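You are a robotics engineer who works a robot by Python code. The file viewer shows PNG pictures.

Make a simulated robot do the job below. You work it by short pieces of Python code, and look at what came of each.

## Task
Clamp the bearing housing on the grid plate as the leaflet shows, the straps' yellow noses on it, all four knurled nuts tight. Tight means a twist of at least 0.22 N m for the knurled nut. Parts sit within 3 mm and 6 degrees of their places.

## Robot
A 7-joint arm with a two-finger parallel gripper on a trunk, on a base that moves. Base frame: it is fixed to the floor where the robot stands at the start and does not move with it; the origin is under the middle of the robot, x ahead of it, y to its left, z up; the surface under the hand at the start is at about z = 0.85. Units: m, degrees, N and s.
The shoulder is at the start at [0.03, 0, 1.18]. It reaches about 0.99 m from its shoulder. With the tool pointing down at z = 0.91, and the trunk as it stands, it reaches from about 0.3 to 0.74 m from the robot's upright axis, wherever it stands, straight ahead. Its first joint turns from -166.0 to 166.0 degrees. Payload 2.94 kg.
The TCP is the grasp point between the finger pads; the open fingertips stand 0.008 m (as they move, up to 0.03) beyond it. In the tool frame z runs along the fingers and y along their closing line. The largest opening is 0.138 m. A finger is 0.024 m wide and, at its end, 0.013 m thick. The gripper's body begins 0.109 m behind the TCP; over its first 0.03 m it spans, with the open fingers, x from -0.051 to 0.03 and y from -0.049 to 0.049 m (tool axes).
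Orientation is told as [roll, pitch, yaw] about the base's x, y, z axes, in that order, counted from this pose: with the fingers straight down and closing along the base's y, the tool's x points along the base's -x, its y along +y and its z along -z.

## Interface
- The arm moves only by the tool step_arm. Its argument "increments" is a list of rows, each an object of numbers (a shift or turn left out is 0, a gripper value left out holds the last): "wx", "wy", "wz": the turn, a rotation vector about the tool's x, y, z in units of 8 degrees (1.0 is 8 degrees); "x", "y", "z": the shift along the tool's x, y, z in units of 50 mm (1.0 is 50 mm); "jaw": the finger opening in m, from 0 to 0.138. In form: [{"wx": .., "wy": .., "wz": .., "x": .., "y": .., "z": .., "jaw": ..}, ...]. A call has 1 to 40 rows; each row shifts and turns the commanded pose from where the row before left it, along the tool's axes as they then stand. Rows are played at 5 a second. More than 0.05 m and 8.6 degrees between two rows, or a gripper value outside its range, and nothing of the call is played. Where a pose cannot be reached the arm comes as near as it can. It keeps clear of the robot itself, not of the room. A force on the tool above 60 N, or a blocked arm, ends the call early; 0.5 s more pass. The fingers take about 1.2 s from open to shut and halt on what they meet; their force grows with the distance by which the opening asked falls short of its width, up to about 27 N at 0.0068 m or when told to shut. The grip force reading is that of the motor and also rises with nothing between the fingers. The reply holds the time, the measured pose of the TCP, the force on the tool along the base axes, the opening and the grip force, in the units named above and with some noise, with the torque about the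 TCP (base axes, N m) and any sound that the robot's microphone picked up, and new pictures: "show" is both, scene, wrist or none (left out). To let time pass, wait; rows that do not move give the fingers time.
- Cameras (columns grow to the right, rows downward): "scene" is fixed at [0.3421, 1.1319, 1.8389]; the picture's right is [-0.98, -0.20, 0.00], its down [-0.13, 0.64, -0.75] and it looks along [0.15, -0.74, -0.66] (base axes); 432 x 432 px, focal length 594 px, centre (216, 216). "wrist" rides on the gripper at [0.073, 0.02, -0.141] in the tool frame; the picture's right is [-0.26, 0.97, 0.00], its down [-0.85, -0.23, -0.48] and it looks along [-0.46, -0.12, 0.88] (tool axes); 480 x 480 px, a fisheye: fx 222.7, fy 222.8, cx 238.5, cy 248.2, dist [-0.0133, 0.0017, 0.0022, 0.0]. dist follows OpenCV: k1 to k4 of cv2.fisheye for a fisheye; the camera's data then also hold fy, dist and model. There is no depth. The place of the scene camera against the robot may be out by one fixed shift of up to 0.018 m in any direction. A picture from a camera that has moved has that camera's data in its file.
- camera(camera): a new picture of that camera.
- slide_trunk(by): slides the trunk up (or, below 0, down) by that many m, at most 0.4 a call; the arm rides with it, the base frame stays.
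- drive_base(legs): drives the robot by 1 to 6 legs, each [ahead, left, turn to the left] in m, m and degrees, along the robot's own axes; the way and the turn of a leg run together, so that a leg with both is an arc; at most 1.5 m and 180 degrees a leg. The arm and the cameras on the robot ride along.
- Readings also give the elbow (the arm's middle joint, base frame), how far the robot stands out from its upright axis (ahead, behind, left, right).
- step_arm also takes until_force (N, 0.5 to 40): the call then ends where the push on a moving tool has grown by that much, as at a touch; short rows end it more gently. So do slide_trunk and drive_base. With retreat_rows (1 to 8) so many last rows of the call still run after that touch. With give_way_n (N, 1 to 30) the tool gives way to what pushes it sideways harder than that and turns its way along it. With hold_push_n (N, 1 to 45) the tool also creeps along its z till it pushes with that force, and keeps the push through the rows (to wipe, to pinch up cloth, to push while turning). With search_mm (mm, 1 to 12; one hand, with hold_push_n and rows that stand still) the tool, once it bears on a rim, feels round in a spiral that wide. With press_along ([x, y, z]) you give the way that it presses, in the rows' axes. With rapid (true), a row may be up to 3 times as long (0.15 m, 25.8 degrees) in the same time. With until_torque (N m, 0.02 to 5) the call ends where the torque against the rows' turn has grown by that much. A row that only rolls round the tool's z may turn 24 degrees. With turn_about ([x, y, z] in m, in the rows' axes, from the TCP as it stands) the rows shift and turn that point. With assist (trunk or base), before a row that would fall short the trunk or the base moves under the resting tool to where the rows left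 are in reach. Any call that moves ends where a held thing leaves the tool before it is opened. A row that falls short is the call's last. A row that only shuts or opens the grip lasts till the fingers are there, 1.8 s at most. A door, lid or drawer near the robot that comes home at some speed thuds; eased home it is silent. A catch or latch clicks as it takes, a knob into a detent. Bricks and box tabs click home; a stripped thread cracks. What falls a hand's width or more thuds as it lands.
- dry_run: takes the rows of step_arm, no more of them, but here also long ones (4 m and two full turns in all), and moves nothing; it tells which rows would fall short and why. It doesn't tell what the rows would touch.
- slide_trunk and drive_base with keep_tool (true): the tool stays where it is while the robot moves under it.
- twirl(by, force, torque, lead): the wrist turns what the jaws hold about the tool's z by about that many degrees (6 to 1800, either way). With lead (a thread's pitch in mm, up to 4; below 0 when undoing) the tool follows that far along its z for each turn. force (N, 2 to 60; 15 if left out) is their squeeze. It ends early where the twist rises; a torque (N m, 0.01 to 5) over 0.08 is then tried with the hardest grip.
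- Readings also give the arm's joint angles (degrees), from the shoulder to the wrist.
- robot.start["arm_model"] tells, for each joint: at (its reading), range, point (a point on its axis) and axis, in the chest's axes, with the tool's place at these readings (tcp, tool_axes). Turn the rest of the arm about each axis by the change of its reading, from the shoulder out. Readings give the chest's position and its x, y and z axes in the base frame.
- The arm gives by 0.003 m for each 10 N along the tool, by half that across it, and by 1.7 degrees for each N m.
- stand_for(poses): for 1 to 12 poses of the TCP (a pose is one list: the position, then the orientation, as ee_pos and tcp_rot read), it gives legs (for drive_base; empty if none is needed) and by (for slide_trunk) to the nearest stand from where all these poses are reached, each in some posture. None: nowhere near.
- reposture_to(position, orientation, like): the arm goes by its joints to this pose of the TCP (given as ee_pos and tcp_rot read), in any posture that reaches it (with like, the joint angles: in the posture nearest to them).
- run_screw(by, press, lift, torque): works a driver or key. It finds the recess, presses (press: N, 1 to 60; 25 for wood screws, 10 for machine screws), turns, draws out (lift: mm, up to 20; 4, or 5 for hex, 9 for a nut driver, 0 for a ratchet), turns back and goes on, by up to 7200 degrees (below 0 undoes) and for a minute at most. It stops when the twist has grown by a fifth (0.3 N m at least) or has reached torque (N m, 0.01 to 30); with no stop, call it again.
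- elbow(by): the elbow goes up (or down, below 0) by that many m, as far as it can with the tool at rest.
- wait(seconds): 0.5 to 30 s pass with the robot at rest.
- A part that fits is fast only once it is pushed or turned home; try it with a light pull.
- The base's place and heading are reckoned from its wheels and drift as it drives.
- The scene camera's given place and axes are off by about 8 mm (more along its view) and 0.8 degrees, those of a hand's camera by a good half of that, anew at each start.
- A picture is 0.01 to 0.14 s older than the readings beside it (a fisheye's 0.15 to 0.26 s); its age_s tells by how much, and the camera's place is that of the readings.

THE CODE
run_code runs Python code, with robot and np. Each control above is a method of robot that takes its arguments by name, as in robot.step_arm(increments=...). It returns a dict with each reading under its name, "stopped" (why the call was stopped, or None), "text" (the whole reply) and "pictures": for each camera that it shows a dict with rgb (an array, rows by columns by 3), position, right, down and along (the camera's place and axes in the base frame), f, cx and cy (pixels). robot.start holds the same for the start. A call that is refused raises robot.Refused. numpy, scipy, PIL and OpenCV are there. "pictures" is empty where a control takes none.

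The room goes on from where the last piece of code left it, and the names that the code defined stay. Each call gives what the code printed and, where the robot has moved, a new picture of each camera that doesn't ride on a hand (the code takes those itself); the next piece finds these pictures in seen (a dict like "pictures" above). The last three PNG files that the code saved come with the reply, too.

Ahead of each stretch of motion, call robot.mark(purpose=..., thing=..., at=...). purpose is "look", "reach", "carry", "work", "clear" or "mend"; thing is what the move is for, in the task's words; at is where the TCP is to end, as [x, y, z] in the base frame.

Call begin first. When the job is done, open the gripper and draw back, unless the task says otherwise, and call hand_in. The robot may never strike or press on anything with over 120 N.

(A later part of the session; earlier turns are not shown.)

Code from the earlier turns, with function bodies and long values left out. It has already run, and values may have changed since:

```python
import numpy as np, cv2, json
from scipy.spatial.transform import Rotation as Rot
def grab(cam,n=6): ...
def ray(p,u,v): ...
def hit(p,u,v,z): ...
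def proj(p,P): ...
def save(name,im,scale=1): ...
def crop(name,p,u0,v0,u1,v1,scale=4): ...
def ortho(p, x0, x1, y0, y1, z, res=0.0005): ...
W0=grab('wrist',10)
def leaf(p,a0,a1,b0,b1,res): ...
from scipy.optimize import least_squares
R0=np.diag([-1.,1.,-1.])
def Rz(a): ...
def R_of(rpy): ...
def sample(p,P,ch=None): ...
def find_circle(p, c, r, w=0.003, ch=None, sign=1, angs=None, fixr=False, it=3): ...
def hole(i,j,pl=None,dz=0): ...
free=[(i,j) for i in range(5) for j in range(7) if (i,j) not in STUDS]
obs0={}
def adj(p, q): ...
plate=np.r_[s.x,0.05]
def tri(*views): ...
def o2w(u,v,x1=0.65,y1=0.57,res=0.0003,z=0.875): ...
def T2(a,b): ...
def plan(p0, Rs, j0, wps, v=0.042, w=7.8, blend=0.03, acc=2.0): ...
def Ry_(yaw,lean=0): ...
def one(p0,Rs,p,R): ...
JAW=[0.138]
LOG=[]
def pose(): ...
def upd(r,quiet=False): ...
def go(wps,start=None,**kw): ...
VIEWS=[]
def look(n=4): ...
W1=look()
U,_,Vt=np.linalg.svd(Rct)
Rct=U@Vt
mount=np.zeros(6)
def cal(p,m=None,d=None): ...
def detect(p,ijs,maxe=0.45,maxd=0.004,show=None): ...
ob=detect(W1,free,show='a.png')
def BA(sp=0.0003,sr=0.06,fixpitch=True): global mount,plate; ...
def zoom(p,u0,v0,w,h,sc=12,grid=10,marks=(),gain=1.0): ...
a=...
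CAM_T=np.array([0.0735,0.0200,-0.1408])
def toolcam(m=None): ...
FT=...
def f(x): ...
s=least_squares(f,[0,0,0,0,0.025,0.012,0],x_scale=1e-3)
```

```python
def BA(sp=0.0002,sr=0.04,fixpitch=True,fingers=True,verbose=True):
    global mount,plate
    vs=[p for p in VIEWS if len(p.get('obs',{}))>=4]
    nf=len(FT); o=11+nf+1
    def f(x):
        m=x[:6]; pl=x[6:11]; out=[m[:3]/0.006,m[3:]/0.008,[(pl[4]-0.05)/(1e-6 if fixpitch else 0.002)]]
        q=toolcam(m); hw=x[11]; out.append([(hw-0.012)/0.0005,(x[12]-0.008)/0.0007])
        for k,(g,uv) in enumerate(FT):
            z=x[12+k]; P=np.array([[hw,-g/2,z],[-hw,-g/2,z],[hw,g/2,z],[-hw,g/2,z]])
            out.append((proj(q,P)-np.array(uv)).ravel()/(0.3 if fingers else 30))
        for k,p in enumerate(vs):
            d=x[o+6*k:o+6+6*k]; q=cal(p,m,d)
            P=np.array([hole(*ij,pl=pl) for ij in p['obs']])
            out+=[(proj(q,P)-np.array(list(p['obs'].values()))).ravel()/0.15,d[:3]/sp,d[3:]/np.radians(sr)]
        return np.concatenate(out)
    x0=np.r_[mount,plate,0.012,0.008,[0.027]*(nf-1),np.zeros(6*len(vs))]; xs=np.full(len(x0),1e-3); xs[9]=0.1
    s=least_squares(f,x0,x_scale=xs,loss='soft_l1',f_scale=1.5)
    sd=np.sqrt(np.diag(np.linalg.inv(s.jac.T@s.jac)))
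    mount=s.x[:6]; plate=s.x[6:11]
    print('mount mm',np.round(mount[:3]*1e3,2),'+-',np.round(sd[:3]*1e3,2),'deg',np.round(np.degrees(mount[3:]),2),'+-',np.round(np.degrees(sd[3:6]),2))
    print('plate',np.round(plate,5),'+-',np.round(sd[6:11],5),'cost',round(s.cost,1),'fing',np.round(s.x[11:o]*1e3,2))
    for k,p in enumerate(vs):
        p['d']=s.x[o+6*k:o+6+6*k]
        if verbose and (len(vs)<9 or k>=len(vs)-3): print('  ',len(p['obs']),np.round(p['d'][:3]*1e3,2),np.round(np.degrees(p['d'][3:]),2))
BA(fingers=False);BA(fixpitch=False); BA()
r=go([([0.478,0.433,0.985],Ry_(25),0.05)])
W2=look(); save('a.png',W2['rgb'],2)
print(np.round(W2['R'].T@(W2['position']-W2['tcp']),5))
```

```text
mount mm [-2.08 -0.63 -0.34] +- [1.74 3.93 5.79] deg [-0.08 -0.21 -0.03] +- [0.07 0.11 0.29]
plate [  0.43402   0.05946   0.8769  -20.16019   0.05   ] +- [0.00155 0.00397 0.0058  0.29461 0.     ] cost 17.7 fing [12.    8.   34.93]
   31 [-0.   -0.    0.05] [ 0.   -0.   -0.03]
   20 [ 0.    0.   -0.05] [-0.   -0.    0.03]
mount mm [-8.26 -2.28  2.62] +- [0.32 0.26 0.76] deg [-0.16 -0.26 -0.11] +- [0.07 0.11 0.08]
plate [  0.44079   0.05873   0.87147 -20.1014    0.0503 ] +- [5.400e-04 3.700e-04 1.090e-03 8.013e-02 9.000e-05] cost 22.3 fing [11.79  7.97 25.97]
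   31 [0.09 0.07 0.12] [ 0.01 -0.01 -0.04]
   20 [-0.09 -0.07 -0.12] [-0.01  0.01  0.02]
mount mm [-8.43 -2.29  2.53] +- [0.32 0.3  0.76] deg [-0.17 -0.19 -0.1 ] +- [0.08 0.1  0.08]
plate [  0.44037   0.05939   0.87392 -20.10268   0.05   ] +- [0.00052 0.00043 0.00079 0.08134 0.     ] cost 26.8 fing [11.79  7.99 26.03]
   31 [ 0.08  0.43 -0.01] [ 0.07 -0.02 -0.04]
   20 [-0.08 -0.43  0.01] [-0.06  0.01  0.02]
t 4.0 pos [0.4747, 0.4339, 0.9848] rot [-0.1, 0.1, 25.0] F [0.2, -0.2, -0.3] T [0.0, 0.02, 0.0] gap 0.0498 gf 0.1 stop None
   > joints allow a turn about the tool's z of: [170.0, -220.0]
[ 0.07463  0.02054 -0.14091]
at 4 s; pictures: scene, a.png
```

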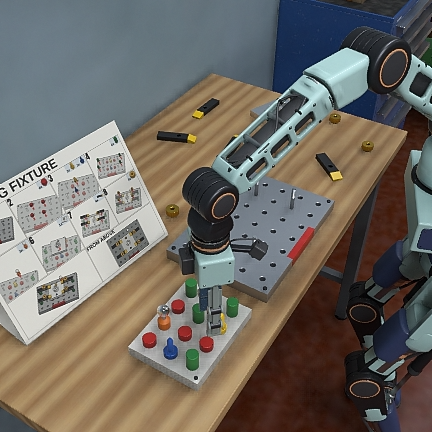

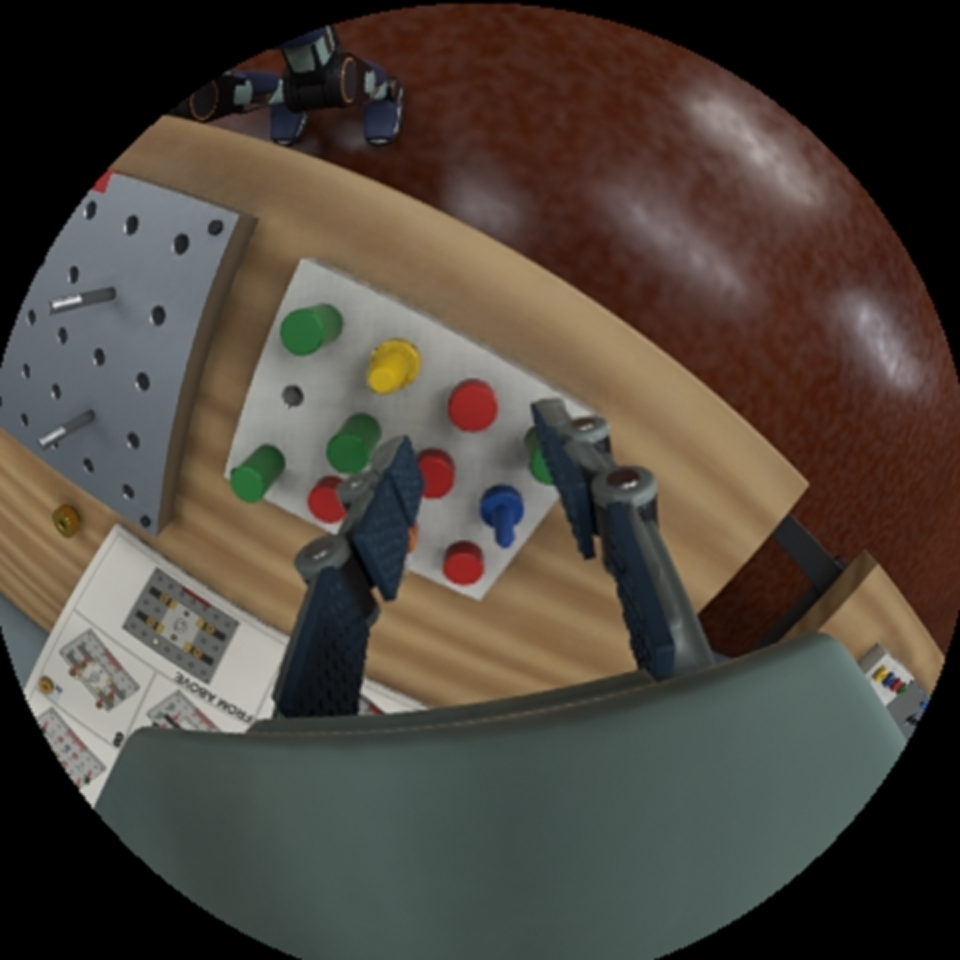

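```python
Rct_m=np.mean([p['R'].T@np.stack([p['right'],p['down'],p['along']],1) for p in VIEWS],0); print(np.round(Rct_m.T,4))
CAM_T=np.array([0.0735,0.0200,-0.1407])
al=-CAM_T/np.linalg.norm(CAM_T); ri=np.array([-CAM_T[1],CAM_T[0],0]); ri/=np.linalg.norm(ri); Rct=np.stack([ri,np.cross(al,ri),al],1); print(np.round(Rct.T,4))
def truepose(p):
    Rc=np.stack([p['right'],p['down'],p['along']],1); U,_,Vt=np.linalg.svd(Rc); Rt=U@Vt@Rct.T
    return p['position']-Rt@CAM_T,Rt
def rpy(R): return Rot.from_matrix(R@R0.T).as_euler('xyz',degrees=True)
for p in VIEWS:
    t,Rt=truepose(p); print(np.round(t,4),np.round(rpy(Rt),2),p['tcp'],np.round(rpy(p['R']),2))
ob=detect(W2,free,maxe=0.6); print(ob.keys())
BA()
a=np.hstack([zoom(W2,180,208,50,60,12,gain=1.5),zoom(W2,255,188,50,60,12,gain=1.5)]); save('a.png',a)
save('b.png',ortho(cal(W2),0.38,0.65,0.28,0.55,0.886,0.00025))
redch=lambda im:im[...,0]-0.5*(im[...,1]+im[...,2])
for p in(W1,W2):
    for z in(0.884,0.887):
        c,r_,e_=find_circle(cal(p),[0.481,0.433,z],0.014,w=0.004,ch=redch,sign=-1); print(np.round(c,4),round(r_*1e3,2),round(e_,2))
for p in(W0,W1,W2):
    for z in(0.869,0.872):
        c,r_,e_=find_circle(cal(p),[0.494,0.322,z],0.0068,w=0.004); print('hole',np.round(c,4),round(r_*1e3,2),round(e_,2))
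```

```text
[[-2.614e-01  9.652e-01  4.000e-04]
 [-8.487e-01 -2.297e-01 -4.763e-01]
 [-4.597e-01 -1.249e-01  8.792e-01]]
[[-0.2626  0.9649  0.    ]
 [-0.8485 -0.2309 -0.4761]
 [-0.4594 -0.125   0.8794]]
[0.496  0.0268 1.1842] [ 0.11 -0.04  0.15] [0.4962 0.0269 1.1838] [0.2 0.  0. ]
[0.4812 0.2593 1.0597] [ 0.03  0.21 15.84] [0.4814 0.259  1.0599] [ 0.   0.2 15.9]
[0.4734 0.434  0.985 ] [-0.13  0.1  25.12] [0.4747 0.4339 0.9848] [-0.1  0.1 25. ]
dict_keys([(0, 1), (1, 0), (2, 0), (2, 1), (2, 2), (3, 0), (4, 0), (4, 1)])
mount mm [-8.45 -2.36  2.42] +- [0.29 0.23 0.75] deg [-0.13 -0.18 -0.24] +- [0.06 0.09 0.06]
plate [  0.44034   0.05907   0.87398 -19.9413    0.05   ] +- [0.00048 0.00031 0.00079 0.06613 0.     ] cost 33.5 fing [11.79  8.   26.07]
   31 [ 0.09  0.46 -0.03] [ 0.08 -0.02 -0.02]
   20 [-0.59 -0.55 -0.06] [-0.03  0.04  0.02]
   8 [0.22 0.01 0.1 ] [-0.02 -0.03  0.01]
[0.4814 0.4355 0.884 ] 13.76 0.21
[0.4808 0.4338 0.887 ] 13.63 0.19
[0.4797 0.4331 0.884 ] 13.9 0.31
[0.4788 0.4329 0.887 ] 13.73 0.32
hole [0.4928 0.3222 0.869 ] 6.66 0.23
hole [0.4924 0.3203 0.872 ] 6.62 0.21
hole [0.4943 0.3232 0.869 ] 6.91 0.25
hole [0.4936 0.3225 0.872 ] 6.84 0.24
hole [0.4929 0.3211 0.869 ] 7.11 0.28
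hole [0.4919 0.3223 0.872 ] 7.03 0.28
at 4 s; pictures: a.png, b.png
```

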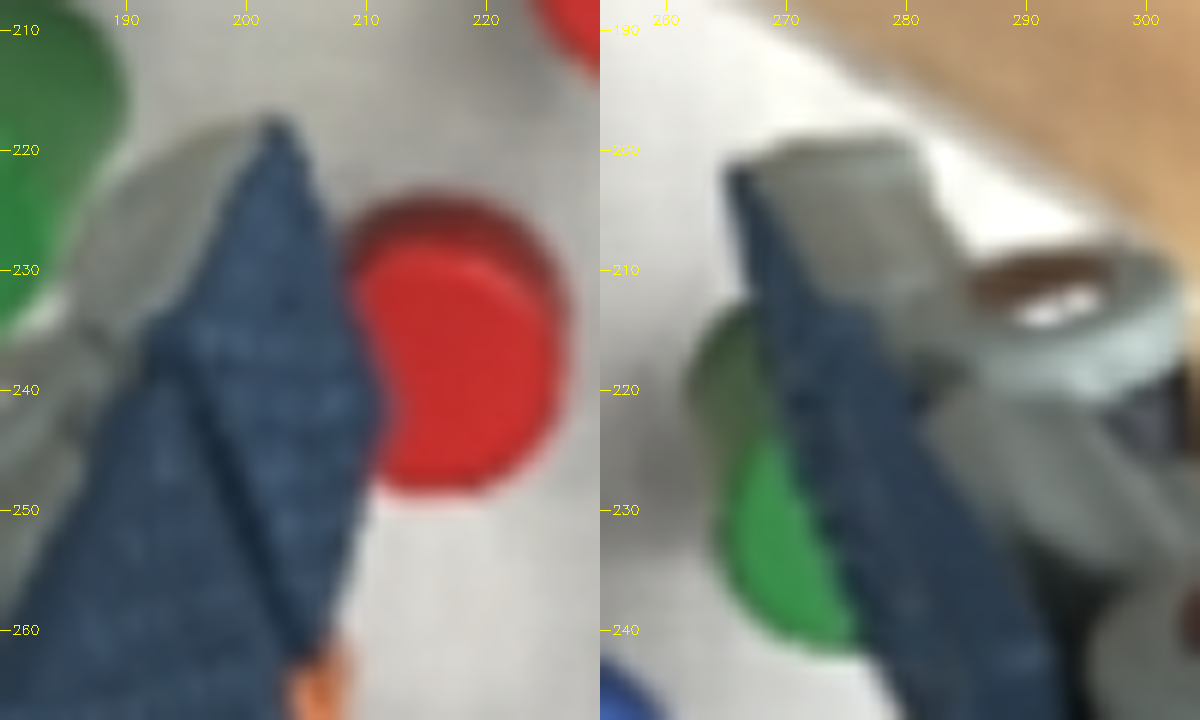

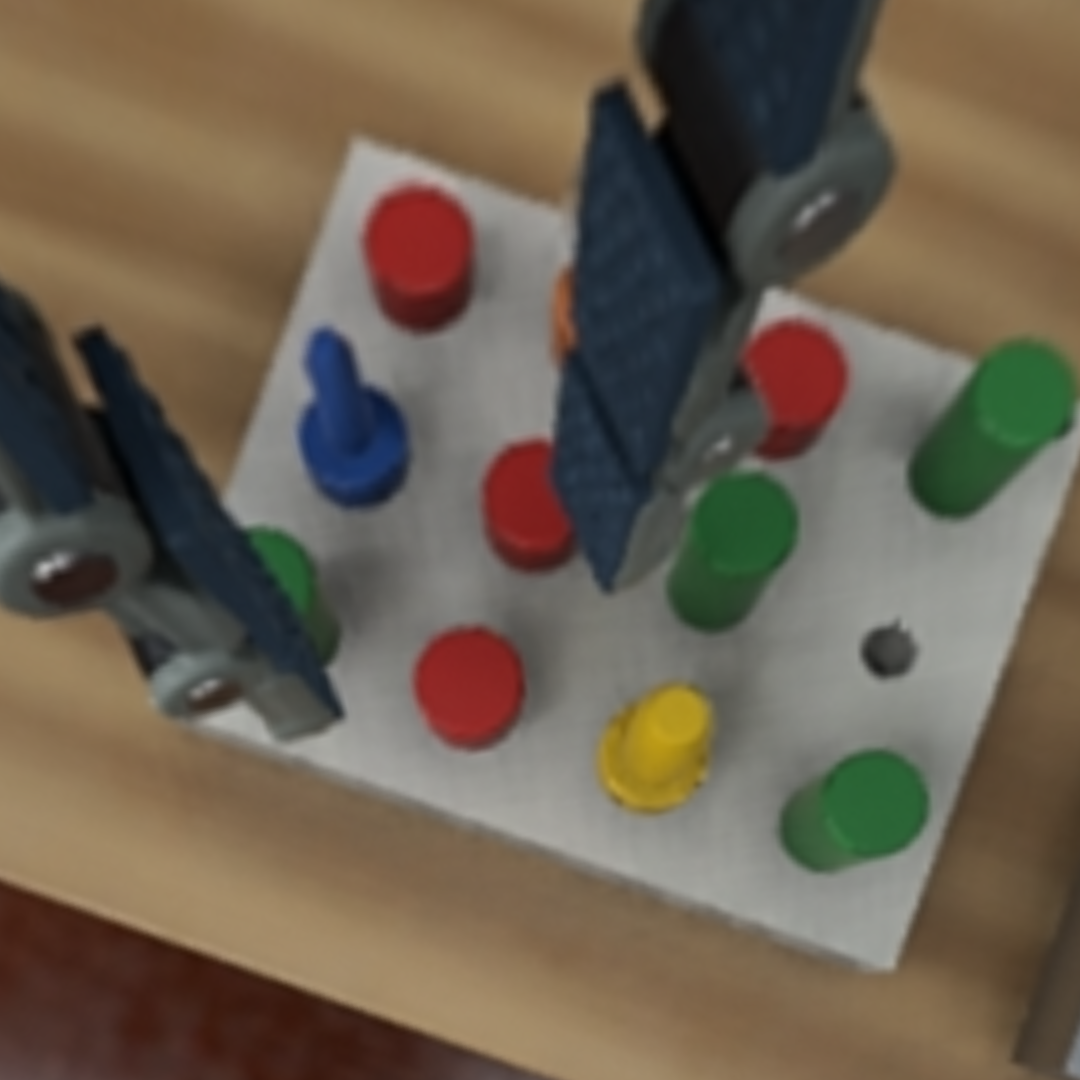

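```python
for i in range(3):
    r=upd(robot.wait(seconds=0.5)); p=grab('wrist',2); t,Rt=truepose(p)
    sh=cv2.phaseCorrelate(W2['rgb'][120:200,130:250].mean(2).astype(np.float64),p['rgb'][120:200,130:250].mean(2).astype(np.float64))
    c,r_,e_=find_circle(cal(p),[0.481,0.433,0.886],0.014,w=0.004,ch=redch,sign=-1)
    print(np.round(t,4),np.round(rpy(Rt),2),np.round(sh[0],2),np.round(c,4),np.round(proj(cal(p),c),2))
print(r['text'])
```

```text
t 4.5 pos [0.4747, 0.4338, 0.9849] rot [0.0, 0.0, 25.0] F [0.8, 0.1, -0.9] T [-0.03, -0.01, -0.03] gap 0.0498 gf 0.1 stop None
   > mean force: [0.37, -0.51, -0.39]
[0.4735 0.4339 0.9851] [-4.00e-02  1.00e-02  2.51e+01] [-0.73  0.16] [0.4797 0.4326 0.886 ] [235.6  203.88]
t 5.0 pos [0.4747, 0.4337, 0.9849] rot [0.0, 0.0, 25.0] F [0.2, 0.4, 0.0] T [0.01, 0.0, 0.0] gap 0.0498 gf 0.2 stop None
   > mean force: [-0.06, -0.22, -0.02]
[0.4735 0.4338 0.9852] [-4.00e-02  2.00e-02  2.51e+01] [-0.59  0.12] [0.4796 0.4327 0.886 ] [235.71 203.81]
t 5.5 pos [0.4747, 0.4337, 0.9849] rot [0.0, 0.0, 25.0] F [-0.5, -0.6, 0.2] T [-0.01, -0.03, 0.02] gap 0.0498 gf 0.0 stop None
   > mean force: [0.13, 0.11, 0.24]
[0.4735 0.4338 0.9851] [-5.00e-02  2.00e-02  2.51e+01] [-0.56  0.13] [0.4797 0.4326 0.886 ] [235.69 203.86]
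clock: 5.5
ee_pos: [0.4747, 0.4337, 0.9849]
tcp_rot: [0.0, 0.0, 25.0]
wrist_force: [-0.5, -0.6, 0.2]
mean force: [0.13, 0.11, 0.24]
torque: [-0.01, -0.03, 0.02]
finger_gap: 0.0498
gripper_force: 0.0
joint angles: [-40.3, 49.5, 7.1, 68.2, -6.1, 62.7, 22.7]
elbow: [0.2524, 0.1955, 1.3901]
trunk travel left (down, up): [-0.4, 0.054]
robot x, y, heading: [-0.0001, 0.001, 0.0]
stands out: [0.528, 0.283, 0.489, 0.283]
chest position: [-0.0006, 0.0005, 1.1801]
chest axes: [[1.0, 0.0, 0.0], [0.0, 1.0, 0.0], [0.0, 0.0, 1.0]]
at 6 s; pictures: scene
```

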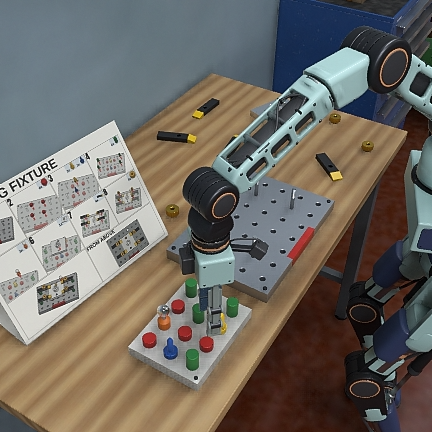

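```python
VIEWS.remove(W2) if False else None
VIEWS[:]=[W0]; W2=look(6); detect(W2,free,maxe=0.6)
BA()
for p in(W0,W2):
    for z in(0.869,0.872):
        c,r_,e_=find_circle(cal(p),[0.494,0.322,z],0.0068,w=0.004); print('hole',np.round(c,4),round(r_*1e3,2),round(e_,2))
tray=np.array([0.4925,0.322,0.871,-20.])
def tslot(i,j,dz=0,tr=None):
    tr=tray if tr is None else tr
    return np.array([tr[0],tr[1],tr[2]+dz])+Rz(tr[3])@np.array([(1-i)*0.05,(3-j)*0.05,0])
grnch=lambda im:im[...,1]-0.5*(im[...,0]+im[...,2])
def far_angs(p,c,half=80):
    d=np.array(c[:2])-p['position'][:2]; a=np.degrees(np.arctan2(d[1],d[0])); return np.arange(a-half,a+half+1,5)
for nm,ij,ch,rr,h in[('r21',(2,1),redch,0.014,0.015),('r00',(0,0),redch,0.014,0.015),('g03',(0,3),grnch,0.0125,0.035),('g23',(2,3),grnch,0.0125,0.035)]:
    for p in(W0,W2):
        q=cal(p); c0=tslot(*ij,h); c,r_,e_=find_circle(q,c0,rr,w=0.003,ch=ch,sign=-1,angs=far_angs(q,c0,90)); print(nm,np.round((c-c0)*1e3,2),round(r_*1e3,2),round(e_,2))
```

```text
mount mm [-8.48 -2.8   2.34] +- [0.33 0.27 0.75] deg [-0.26 -0.18 -0.27] +- [0.07 0.1  0.07]
plate [  0.44007   0.05872   0.87432 -19.89694   0.05   ] +- [0.00053 0.00036 0.0008  0.06939 0.     ] cost 15.5 fing [11.79  7.97 26.01]
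   31 [0.   0.01 0.07] [-0.01  0.   -0.  ]
   7 [-0.   -0.01 -0.07] [0.01 0.   0.  ]
hole [0.4928 0.3233 0.869 ] 6.67 0.23
hole [0.4924 0.3214 0.872 ] 6.63 0.22
hole [0.4935 0.3205 0.869 ] 7.34 0.39
hole [0.4925 0.3217 0.872 ] 7.25 0.37
r21 [0.05 0.87 0.  ] 13.11 0.15
r21 [ 0.07 -0.35  0.  ] 13.74 0.1
r00 [0.36 0.82 0.  ] 12.9 0.14
r00 [ 0.67 -0.22  0.  ] 13.28 0.09
g03 [1.02 1.86 0.  ] 10.95 0.2
g03 [ 0.7  -0.74  0.  ] 11.89 0.11
g23 [0.42 0.27 0.  ] 11.54 0.16
g23 [ 0.39 -0.56  0.  ] 12.03 0.1
at 6 s; pictures: none, as the robot has not moved
```

```python
def now():
    p=robot.camera(camera='wrist')['pictures']['wrist']; return truepose(p)
STILL=dict(x=0.,y=0.,z=0.)
def go(wps,still=0,start=None,**kw):
    pk={k:kw.pop(k) for k in('v','w','blend','acc') if k in kw}
    p,R=now() if start is None else start
    wps=[(x[0],x[1],JAW[0] if x[2] is None else x[2])+tuple(x[3:]) for x in wps]
    rows=plan(p,R,JAW[0],wps,**pk)+[dict(STILL)]*still
    for a in range(0,len(rows),40):
        r=upd(robot.step_arm(increments=rows[a:a+40],**kw))
        if r['stopped']: break
    JAW[0]=wps[-1][2]
    t,Rt=now(); print('   true',np.round(t,4),np.round(rpy(Rt),2),'err mm',np.round((t-np.array(wps[-1][0]))*1e3,1))
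    return r
def jaw(g,n=1):
    JAW[0]=g; return upd(robot.step_arm(increments=[dict(jaw=float(g))]+[dict(STILL)]*(n-1)))
tray[:3]=[0.4928,0.3217,0.8715]
g=tslot(2,1); print(g); R25=Ry_(25)
r=go([([g[0],g[1],0.955],R25,None),([g[0],g[1],0.9045],R25,None,0.5)],still=2)
W=look(); 
c,r_,e_=find_circle(cal(W),g+[0,0,0.015],0.014,w=0.003,ch=redch,sign=-1,angs=np.arange(-40,91,5),fixr=True); t,Rt=now(); print(c,Rt.T@(c-t)*1e3,e_)
save('a.png',zoom(W,170,160,150,150,7))
```

```text
[0.48001738 0.43277027 0.8715    ]
t 7.0 pos [0.4827, 0.4327, 0.9047] rot [0.0, 0.0, 25.0] F [-1.1, -0.9, -0.7] T [0.0, 0.03, -0.02] gap 0.0498 gf 0.1 stop None
   > mean force: [-0.32, 0.38, -0.07]
   > joints allow a turn about the tool's z of: [180.0, -220.0]
   true [0.4817 0.4327 0.9037] [2.000e-02 1.100e-01 2.508e+01] err mm [ 1.6 -0.1 -0.8]
[0.4797362  0.43220697 0.8865    ] [ 1.91372203  0.38593973 17.24885217] 0.1359904045126245
at 7 s; pictures: scene, a.png
```

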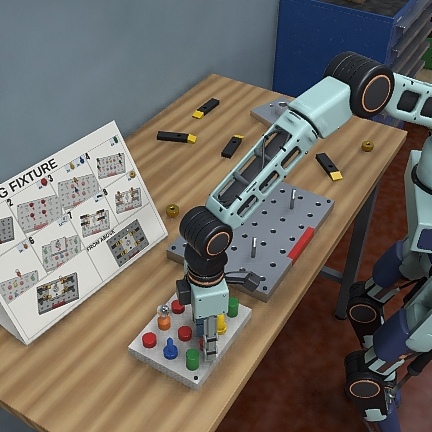

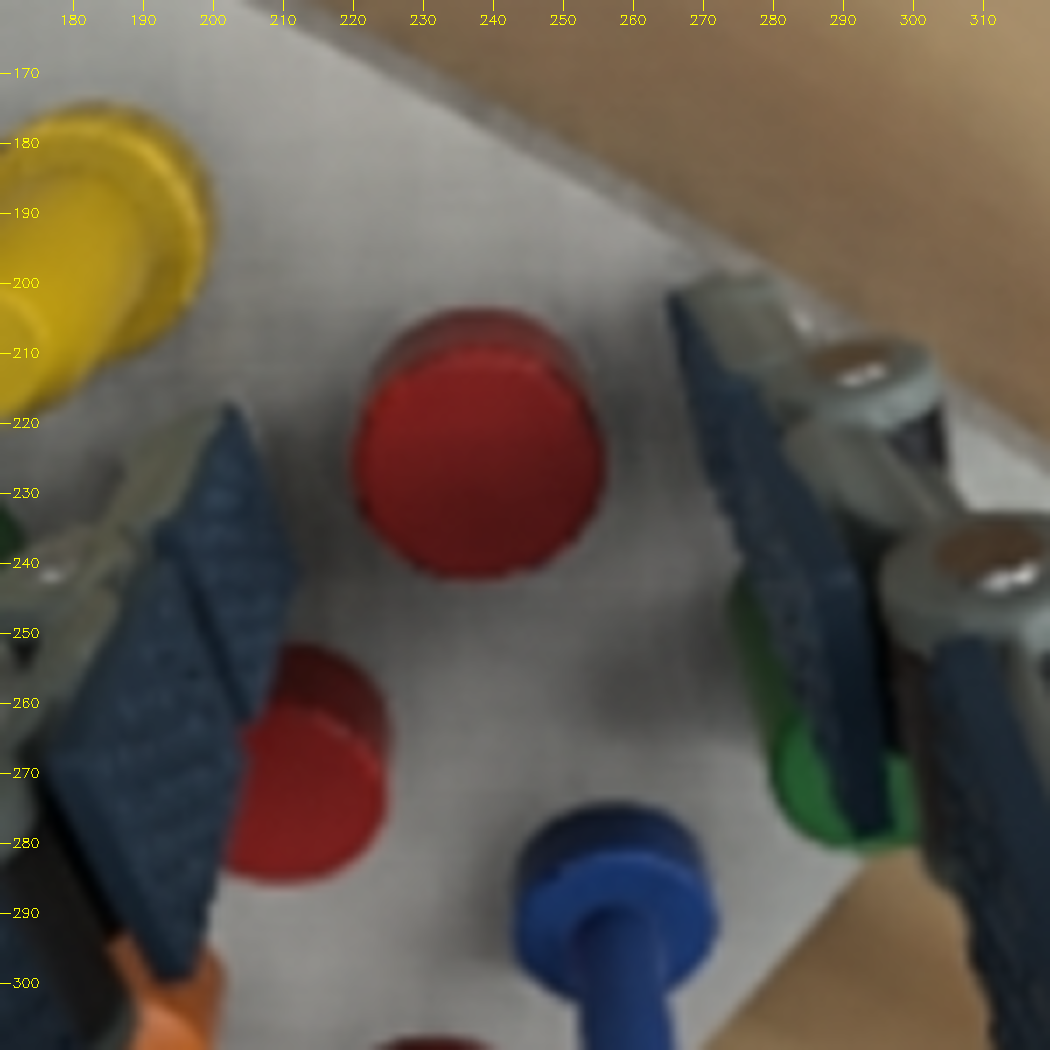

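```python
r=jaw(0.015,2)
W=look(); t,Rt=now(); tg=t.copy()
c,r_,e_=find_circle(cal(W),g+[0,0,0.015],0.014,w=0.003,ch=redch,sign=-1,angs=np.arange(-25,76,5),fixr=True); print(np.round(t,4),c,Rt.T@(c-t)*1e3,e_)
a=zoom(W,190,180,100,100,6)
robot.mark(purpose='carry',thing='red rest button',at=list(np.round(hole(1,2)+[0,0,0.032],3)))
r=go([(t+[0,0,0.03],Rt,None)],v=0.012,until_force=25,still=2)
W=look(); save('a.png',np.hstack([a,zoom(W,190,180,100,100,6)]))
S1=grab('scene',4); crop('b.png',S1,170,290,250,370,10)
```

```text
t 8.0 pos [0.4828, 0.4327, 0.9048] rot [0.0, 0.0, 25.0] F [0.3, -0.8, 0.8] T [0.01, 0.0, -0.02] gap 0.0281 gf 26.7 stop None
   > mean force: [-0.13, -0.07, 0.25]
   > joints allow a turn about the tool's z of: [180.0, -220.0]
[0.4818 0.4326 0.9037] [0.48019456 0.43173178 0.8865    ] [ 1.76820211 -0.17994393 17.24794289] 0.2031945668286339
t 9.9 pos [0.4841, 0.433, 0.935] rot [0.0, 0.0, 25.0] F [-0.5, 0.6, -1.2] T [0.03, 0.03, 0.03] gap 0.0281 gf 26.5 stop None
   > mean force: [-0.12, -0.04, -0.68]
   > joints allow a turn about the tool's z of: [180.0, -220.0]
   true [0.4818 0.4329 0.9334] [2.000e-02 1.200e-01 2.502e+01] err mm [ 0.   0.2 -0.3]
at 10 s; pictures: scene, a.png, b.png
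```

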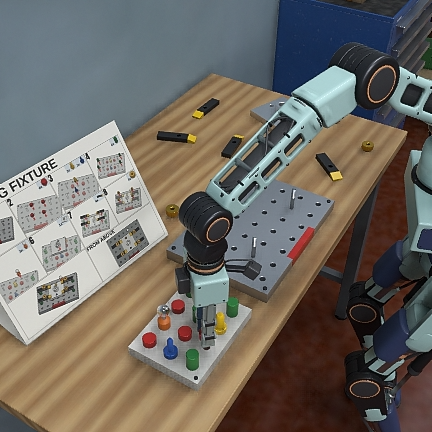

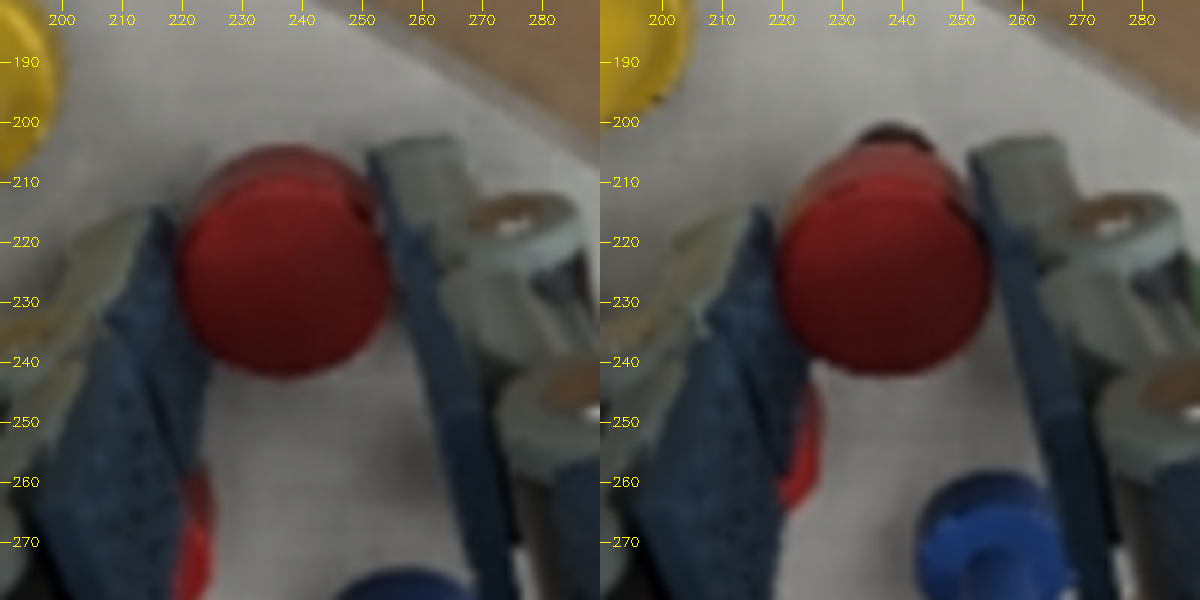

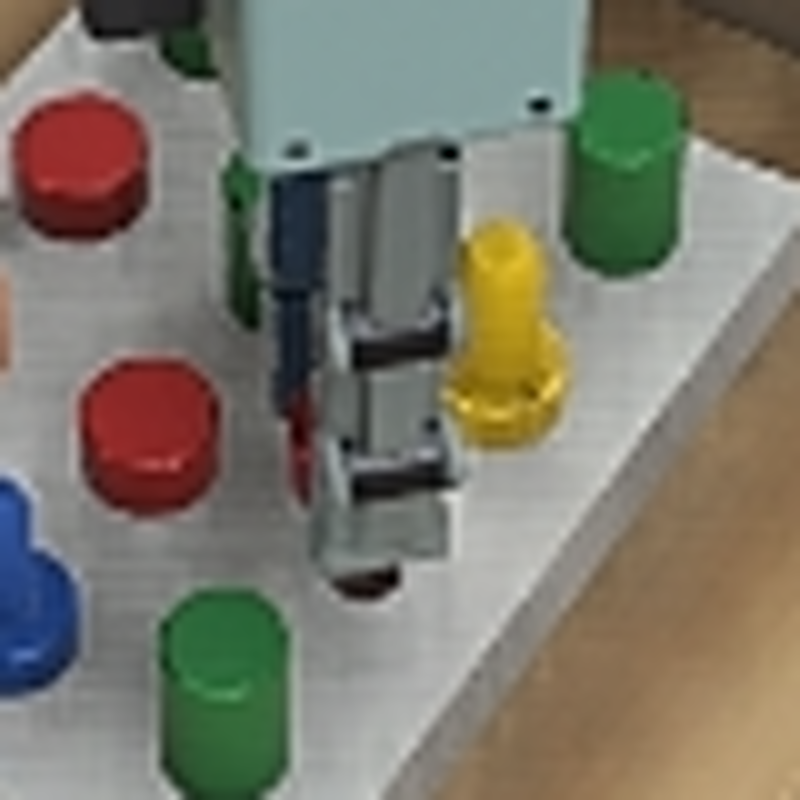

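```python
for p in VIEWS[1:]:
    q=cal(p); c,r_,e_=find_circle(q,tslot(1,3),0.0068,w=0.003)
    c0=tslot(2,3,0.035); c2,r2,e2=find_circle(q,c0,0.012,w=0.003,ch=grnch,sign=-1,angs=far_angs(q,c0,90))
    c0=tslot(0,0,0.015); c3,r3,e3=find_circle(q,c0,0.0135,w=0.003,ch=redch,sign=-1,angs=far_angs(q,c0,90))
    print(np.round((c-tslot(1,3))*1e3,2),round(r_*1e3,2),round(e_,2),'|',np.round((c2-tslot(2,3,0.035))*1e3,2),round(e2,2),'|',np.round((c3-c0)*1e3,2),round(e3,2),'| ee-cam',np.round((p['tcp']-truepose(p)[0])*1e3,1))
print(LOG[-1]['text'])
save('a.png',VIEWS[-1]['rgb'],2)
```

```text
[-0.13 -0.2   0.  ] 7.26 0.37 | [-0.01 -0.05  0.  ] 0.1 | [-0.04  0.02  0.  ] 0.08 | ee-cam [ 1.2 -0.1 -0.2]
[-0.39  0.53  0.  ] 7.06 0.39 | [0.36 0.08 0.  ] 0.09 | [-0.25 -0.21  0.  ] 0.18 | ee-cam [1. 0. 1.]
[-0.36  0.34  0.  ] 7.1 0.29 | [0.46 0.06 0.  ] 0.12 | [-0.21 -0.24  0.  ] 0.18 | ee-cam [1.  0.1 1.1]
[-0.32  0.36  0.  ] 7.17 0.2 | [-0.03  0.21  0.  ] 0.1 | [-0.42  0.02  0.  ] 0.12 | ee-cam [2.3 0.1 1.6]
clock: 9.9
ee_pos: [0.4841, 0.433, 0.935]
tcp_rot: [0.0, 0.0, 25.0]
wrist_force: [-0.5, 0.6, -1.2]
mean force: [-0.12, -0.04, -0.68]
torque: [0.03, 0.03, 0.03]
finger_gap: 0.0281
gripper_force: 26.5
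joint angles: [-40.0, 54.3, 6.7, 67.9, -6.4, 58.2, 22.3]
elbow: [0.2663, 0.2033, 1.3618]
joints allow a turn about the tool's z of: [180.0, -220.0]
trunk travel left (down, up): [-0.4, 0.054]
robot x, y, heading: [-0.0001, 0.001, 0.0]
stands out: [0.536, 0.283, 0.489, 0.283]
chest position: [-0.0006, 0.0005, 1.1801]
chest axes: [[1.0, 0.0, 0.0], [0.0, 1.0, 0.0], [0.0, 0.0, 1.0]]
at 10 s; pictures: a.png
```

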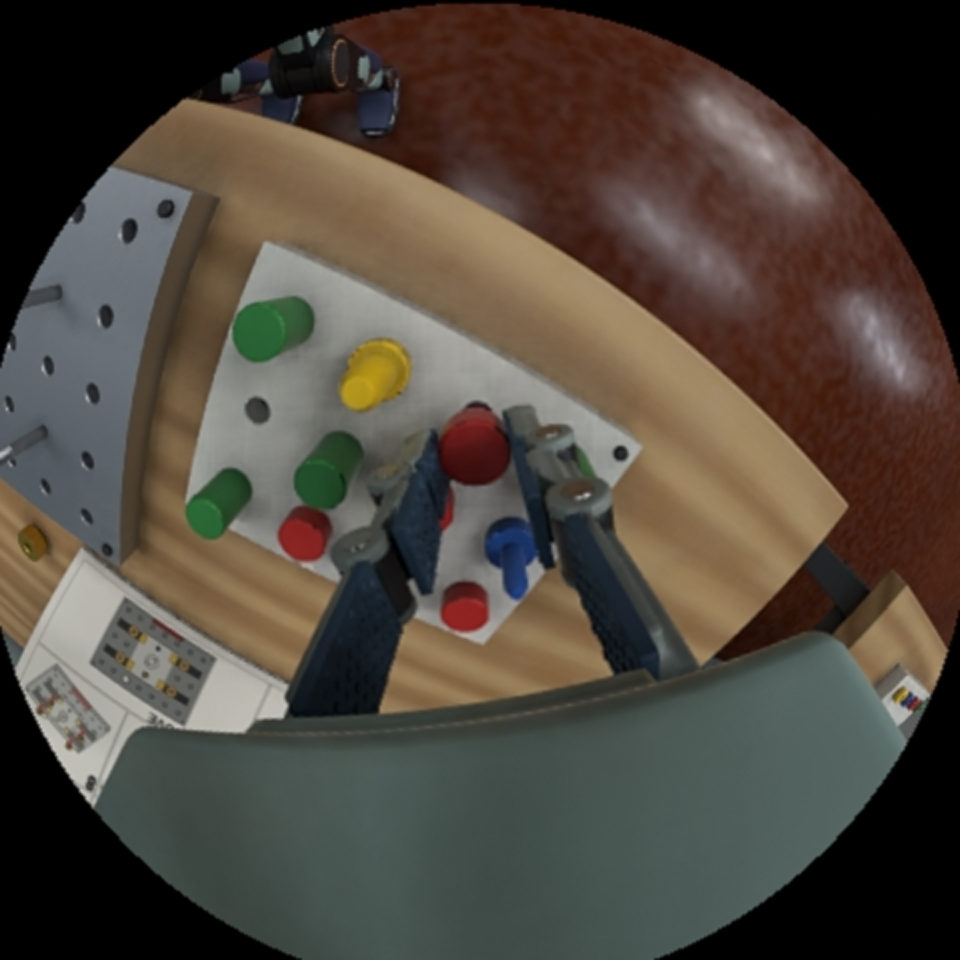

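```python
off=np.array([0.0018,0.0,0.0]); HZ=0.0322
def over(h,dz,R,off): return np.array([h[0],h[1],h[2]+dz])-R@off
t,Rt=now(); h=hole(1,2); e_=over(h,HZ+0.028,R25,off)
r=go([([t[0],t[1],1.005],R25,None),([e_[0],e_[1],1.005],R25,None),(e_,R25,None,0.7)],still=2,blend=0.025)
W=look(); ob=detect(W,free,show='a.png'); print(len(ob)); BA()
S1=grab('scene',4); crop('b.png',S1,170,170,290,270,8)
```

```text
t 13.4 pos [0.5088, 0.0888, 0.9336] rot [-0.2, -0.3, 25.0] F [0.3, -0.2, -0.5] T [0.03, 0.0, 0.02] gap 0.0281 gf 27.1 stop None
   > mean force: [-0.12, -0.05, -1.21]
   > joints allow a turn about the tool's z of: [230.0, -210.0]
   true [0.5076 0.0882 0.9335] [-0.19 -0.18 25.02] err mm [ 1.8 -1.3 -1. ]
23
mount mm [-8.4  -2.39  2.43] +- [0.22 0.19 0.75] deg [-0.13 -0.21 -0.25] +- [0.05 0.06 0.05]
plate [  0.43994   0.05839   0.87423 -19.98208   0.05   ] +- [0.00026 0.00021 0.00077 0.05803 0.     ] cost 35.6 fing [11.79  7.98 26.03]
   31 [-0.13  0.11  0.07] [ 0.02  0.03 -0.06]
   7 [ 0.   -0.03 -0.17] [ 0.03  0.01 -0.  ]
   23 [ 0.13 -0.08  0.09] [-0.06 -0.05  0.09]
at 13 s; pictures: scene, a.png, b.png
```

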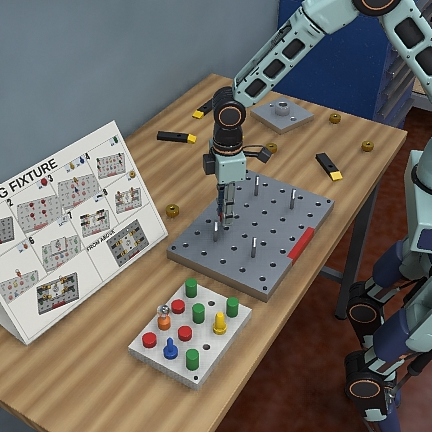

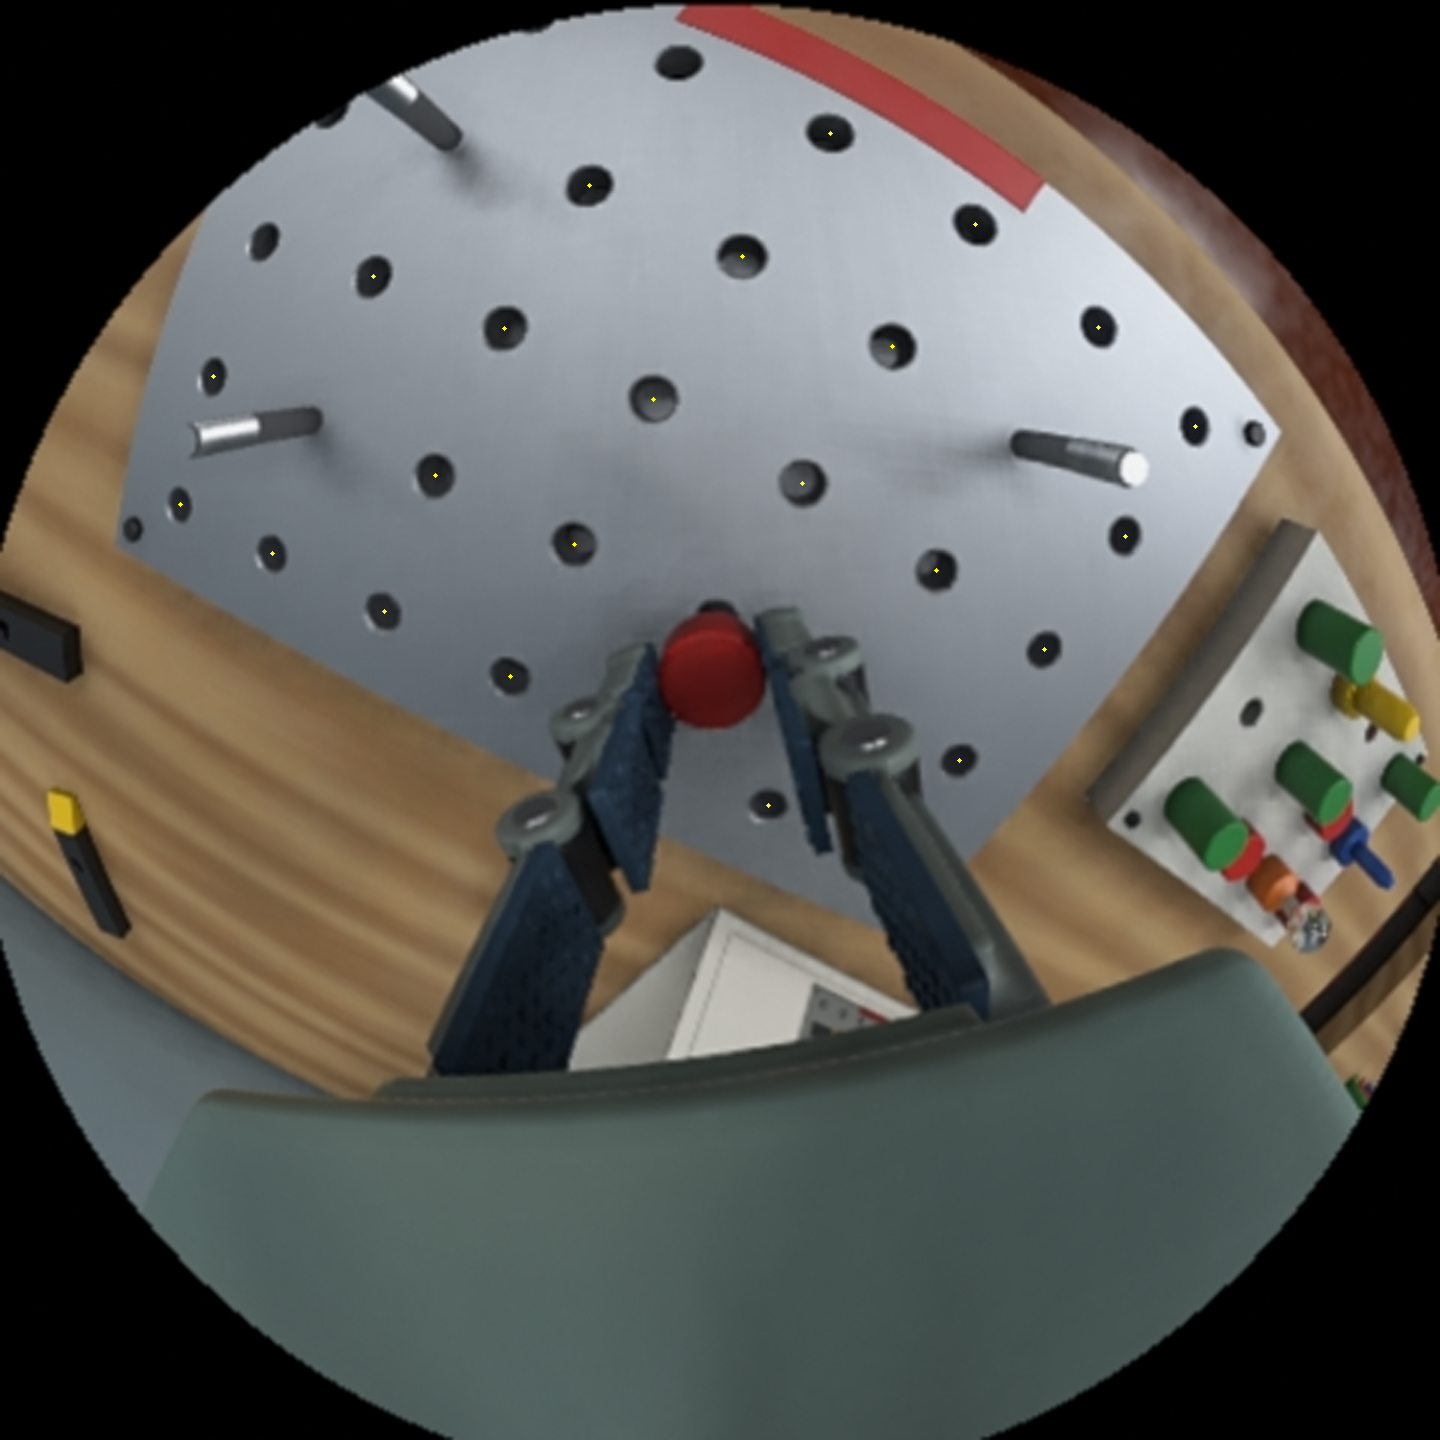

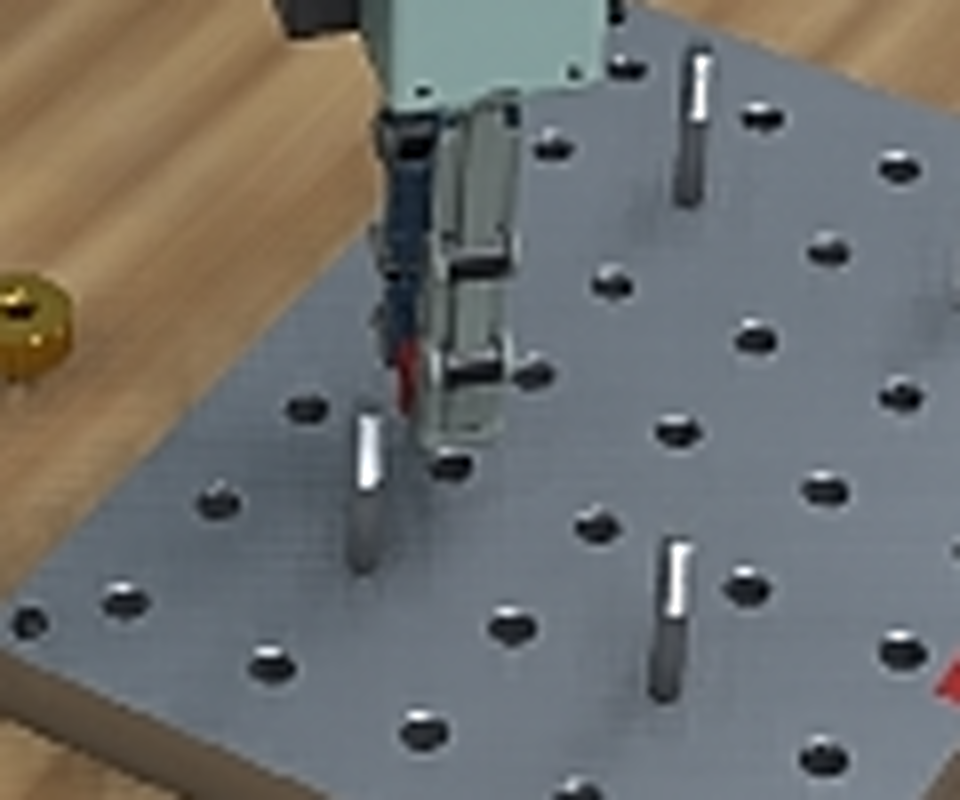

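```python
h=hole(1,2); t,Rt=now()
r=go([(over(h,HZ+0.023,R25,off),R25,None),(over(h,HZ-0.002,R25,off),R25,None)],v=0.005,until_force=6,blend=0.002)
t,Rt=now(); print('rel',np.round((t+Rt@off-h-[0,0,HZ])*1e3,1))
```

```text
t 15.9 pos [0.505, 0.0903, 0.9096] rot [0.2, -0.3, 25.1] F [0.3, 0.3, 1.3] T [-0.05, -0.04, 0.01] gap 0.0281 gf 27.0 stop stopped in row 8: the force on the tool changed by as much as was asked; the commanded pose now lies on the row's line, as far along as the tool got
   > joints allow a turn about the tool's z of: [230.0, -210.0]
   > stopped in row 8: the force on the tool changed by as much as was asked; the commanded pose now lies on the row's line, as far along as the tool got
   true [0.505  0.0904 0.9069] [ 0.28 -0.15 25.18] err mm [-0.7  1.4  2.5]
rel [-0.7  1.4  0.5]
at 16 s; pictures: scene
```

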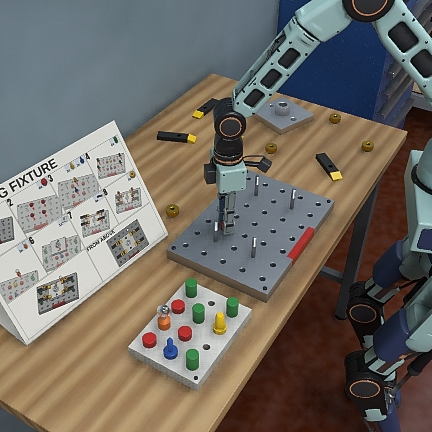

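```python
W=look(); ob=detect(W,free); q=cal(W)
print(len(ob),np.round(np.mean([hit(q,*uv,plate[2])-hole(*ij) for ij,uv in ob.items()],0)*1e3,2))
c,r_,e_=find_circle(q,h+[0,0,0.0155],0.014,w=0.003,ch=redch,sign=-1,angs=np.arange(-25,76,5),fixr=True); t,Rt=now(); print(np.round((c-h)*1e3,2),Rt.T@(c-t)*1e3,e_)
save('a.png',zoom(W,190,180,100,100,8))
```

```text
23 [-0.23  1.32  0.  ]
[-0.53  1.18 15.5 ] [ 1.79498869 -0.33777416 17.1595349 ] 0.10389422547444573
at 16 s; pictures: a.png
```

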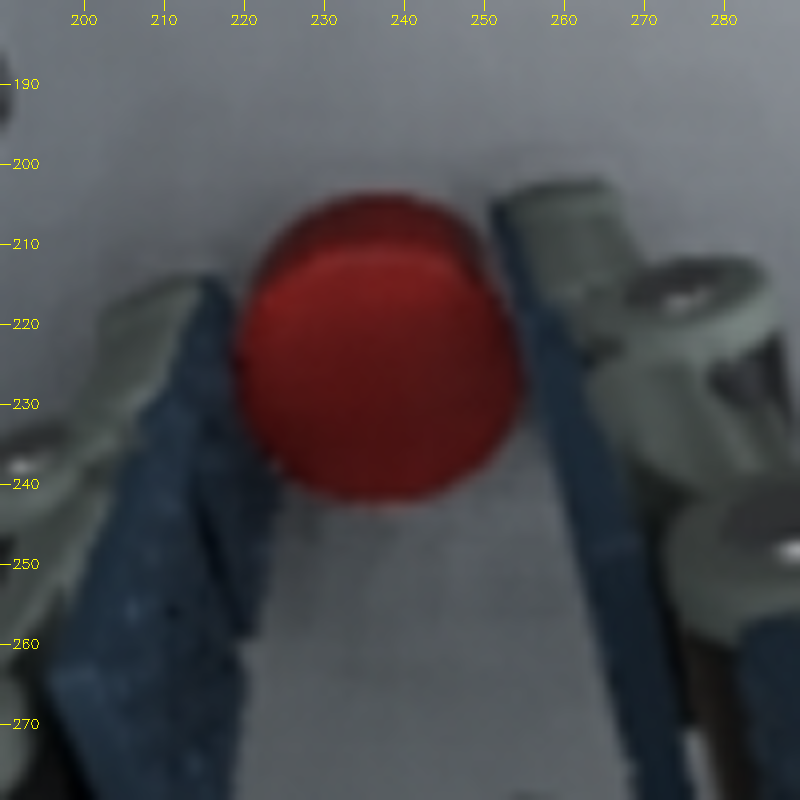

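```python
VIEWS[-1]['obs']={}
def release_and_reach(g,zg,R,thing,open_to=0.05,jw=0.05,zsafe=0.98,pre=0.014,what='part'):
    t,Rt=now()
    robot.mark(purpose='clear',thing=what,at=[round(float(t[0]),3),round(float(t[1]),3),zsafe])
    jaw(open_to)
    robot.mark(purpose='reach',thing=thing,at=[round(float(g[0]),3),round(float(g[1]),3),round(zg,3)])
    t,Rt=now()
    go([([t[0],t[1],zsafe],Rt,None),([g[0],g[1],zsafe],R,jw),([g[0],g[1],zg+pre],R,jw,0.7)],blend=0.02)
def settle_on(g,zg,R):
    go([([g[0],g[1],zg],R,None)],v=0.012)
def grip(g,width,R=None):
    jaw(max(0.0,width-0.013),2)
    t,Rt=now(); o=Rt.T@(np.array([g[0],g[1],t[2]-0.03])-t); print('offset at grip',np.round(o*1e3,2))
    return np.array([o[0],0,0]),t[2]-g[2]
tray[:2]+=[-0.0002,-0.0001]
g=tslot(1,1)
release_and_reach(g,0.9045,R25,'red rest button',what='red rest button')
settle_on(g,0.9045,R25)
W=look(); c,r_,e_=find_circle(cal(W),g+[0,0,0.015],0.014,w=0.003,ch=redch,sign=-1,angs=np.arange(-40,91,5),fixr=True); print(np.round((c-g)*1e3,2),e_)
save('a.png',zoom(W,150,140,190,190,5))
```

```text
t 16.7 pos [0.5052, 0.0911, 0.9078] rot [0.2, -0.3, 25.1] F [-0.4, -0.8, 0.9] T [0.0, -0.01, 0.02] gap 0.0499 gf 0.0 stop None
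   > mean force: [0.08, -0.01, 0.15]
   > joints allow a turn about the tool's z of: [230.0, -210.0]
t 19.8 pos [0.527, 0.4152, 0.9188] rot [0.0, 0.0, 25.0] F [0.2, -0.4, -1.1] T [-0.02, 0.02, -0.02] gap 0.0499 gf 0.1 stop None
   > joints allow a turn about the tool's z of: [180.0, -210.0]
   true [0.5262 0.4161 0.9187] [ 0.11  0.05 25.14] err mm [-0.6  0.5  0.2]
t 20.7 pos [0.5272, 0.4155, 0.903] rot [-0.5, 0.0, 25.0] F [-1.3, -1.9, 2.5] T [0.05, 0.04, 0.02] gap 0.0499 gf 0.1 stop None
   > joints allow a turn about the tool's z of: [180.0, -210.0]
   true [0.5281 0.4155 0.9018] [-0.37  0.04 25.17] err mm [ 1.3 -0.1 -2.7]
[ 0.16 -1.2  15.  ] 0.2096308274284477
at 21 s; pictures: scene, a.png
```

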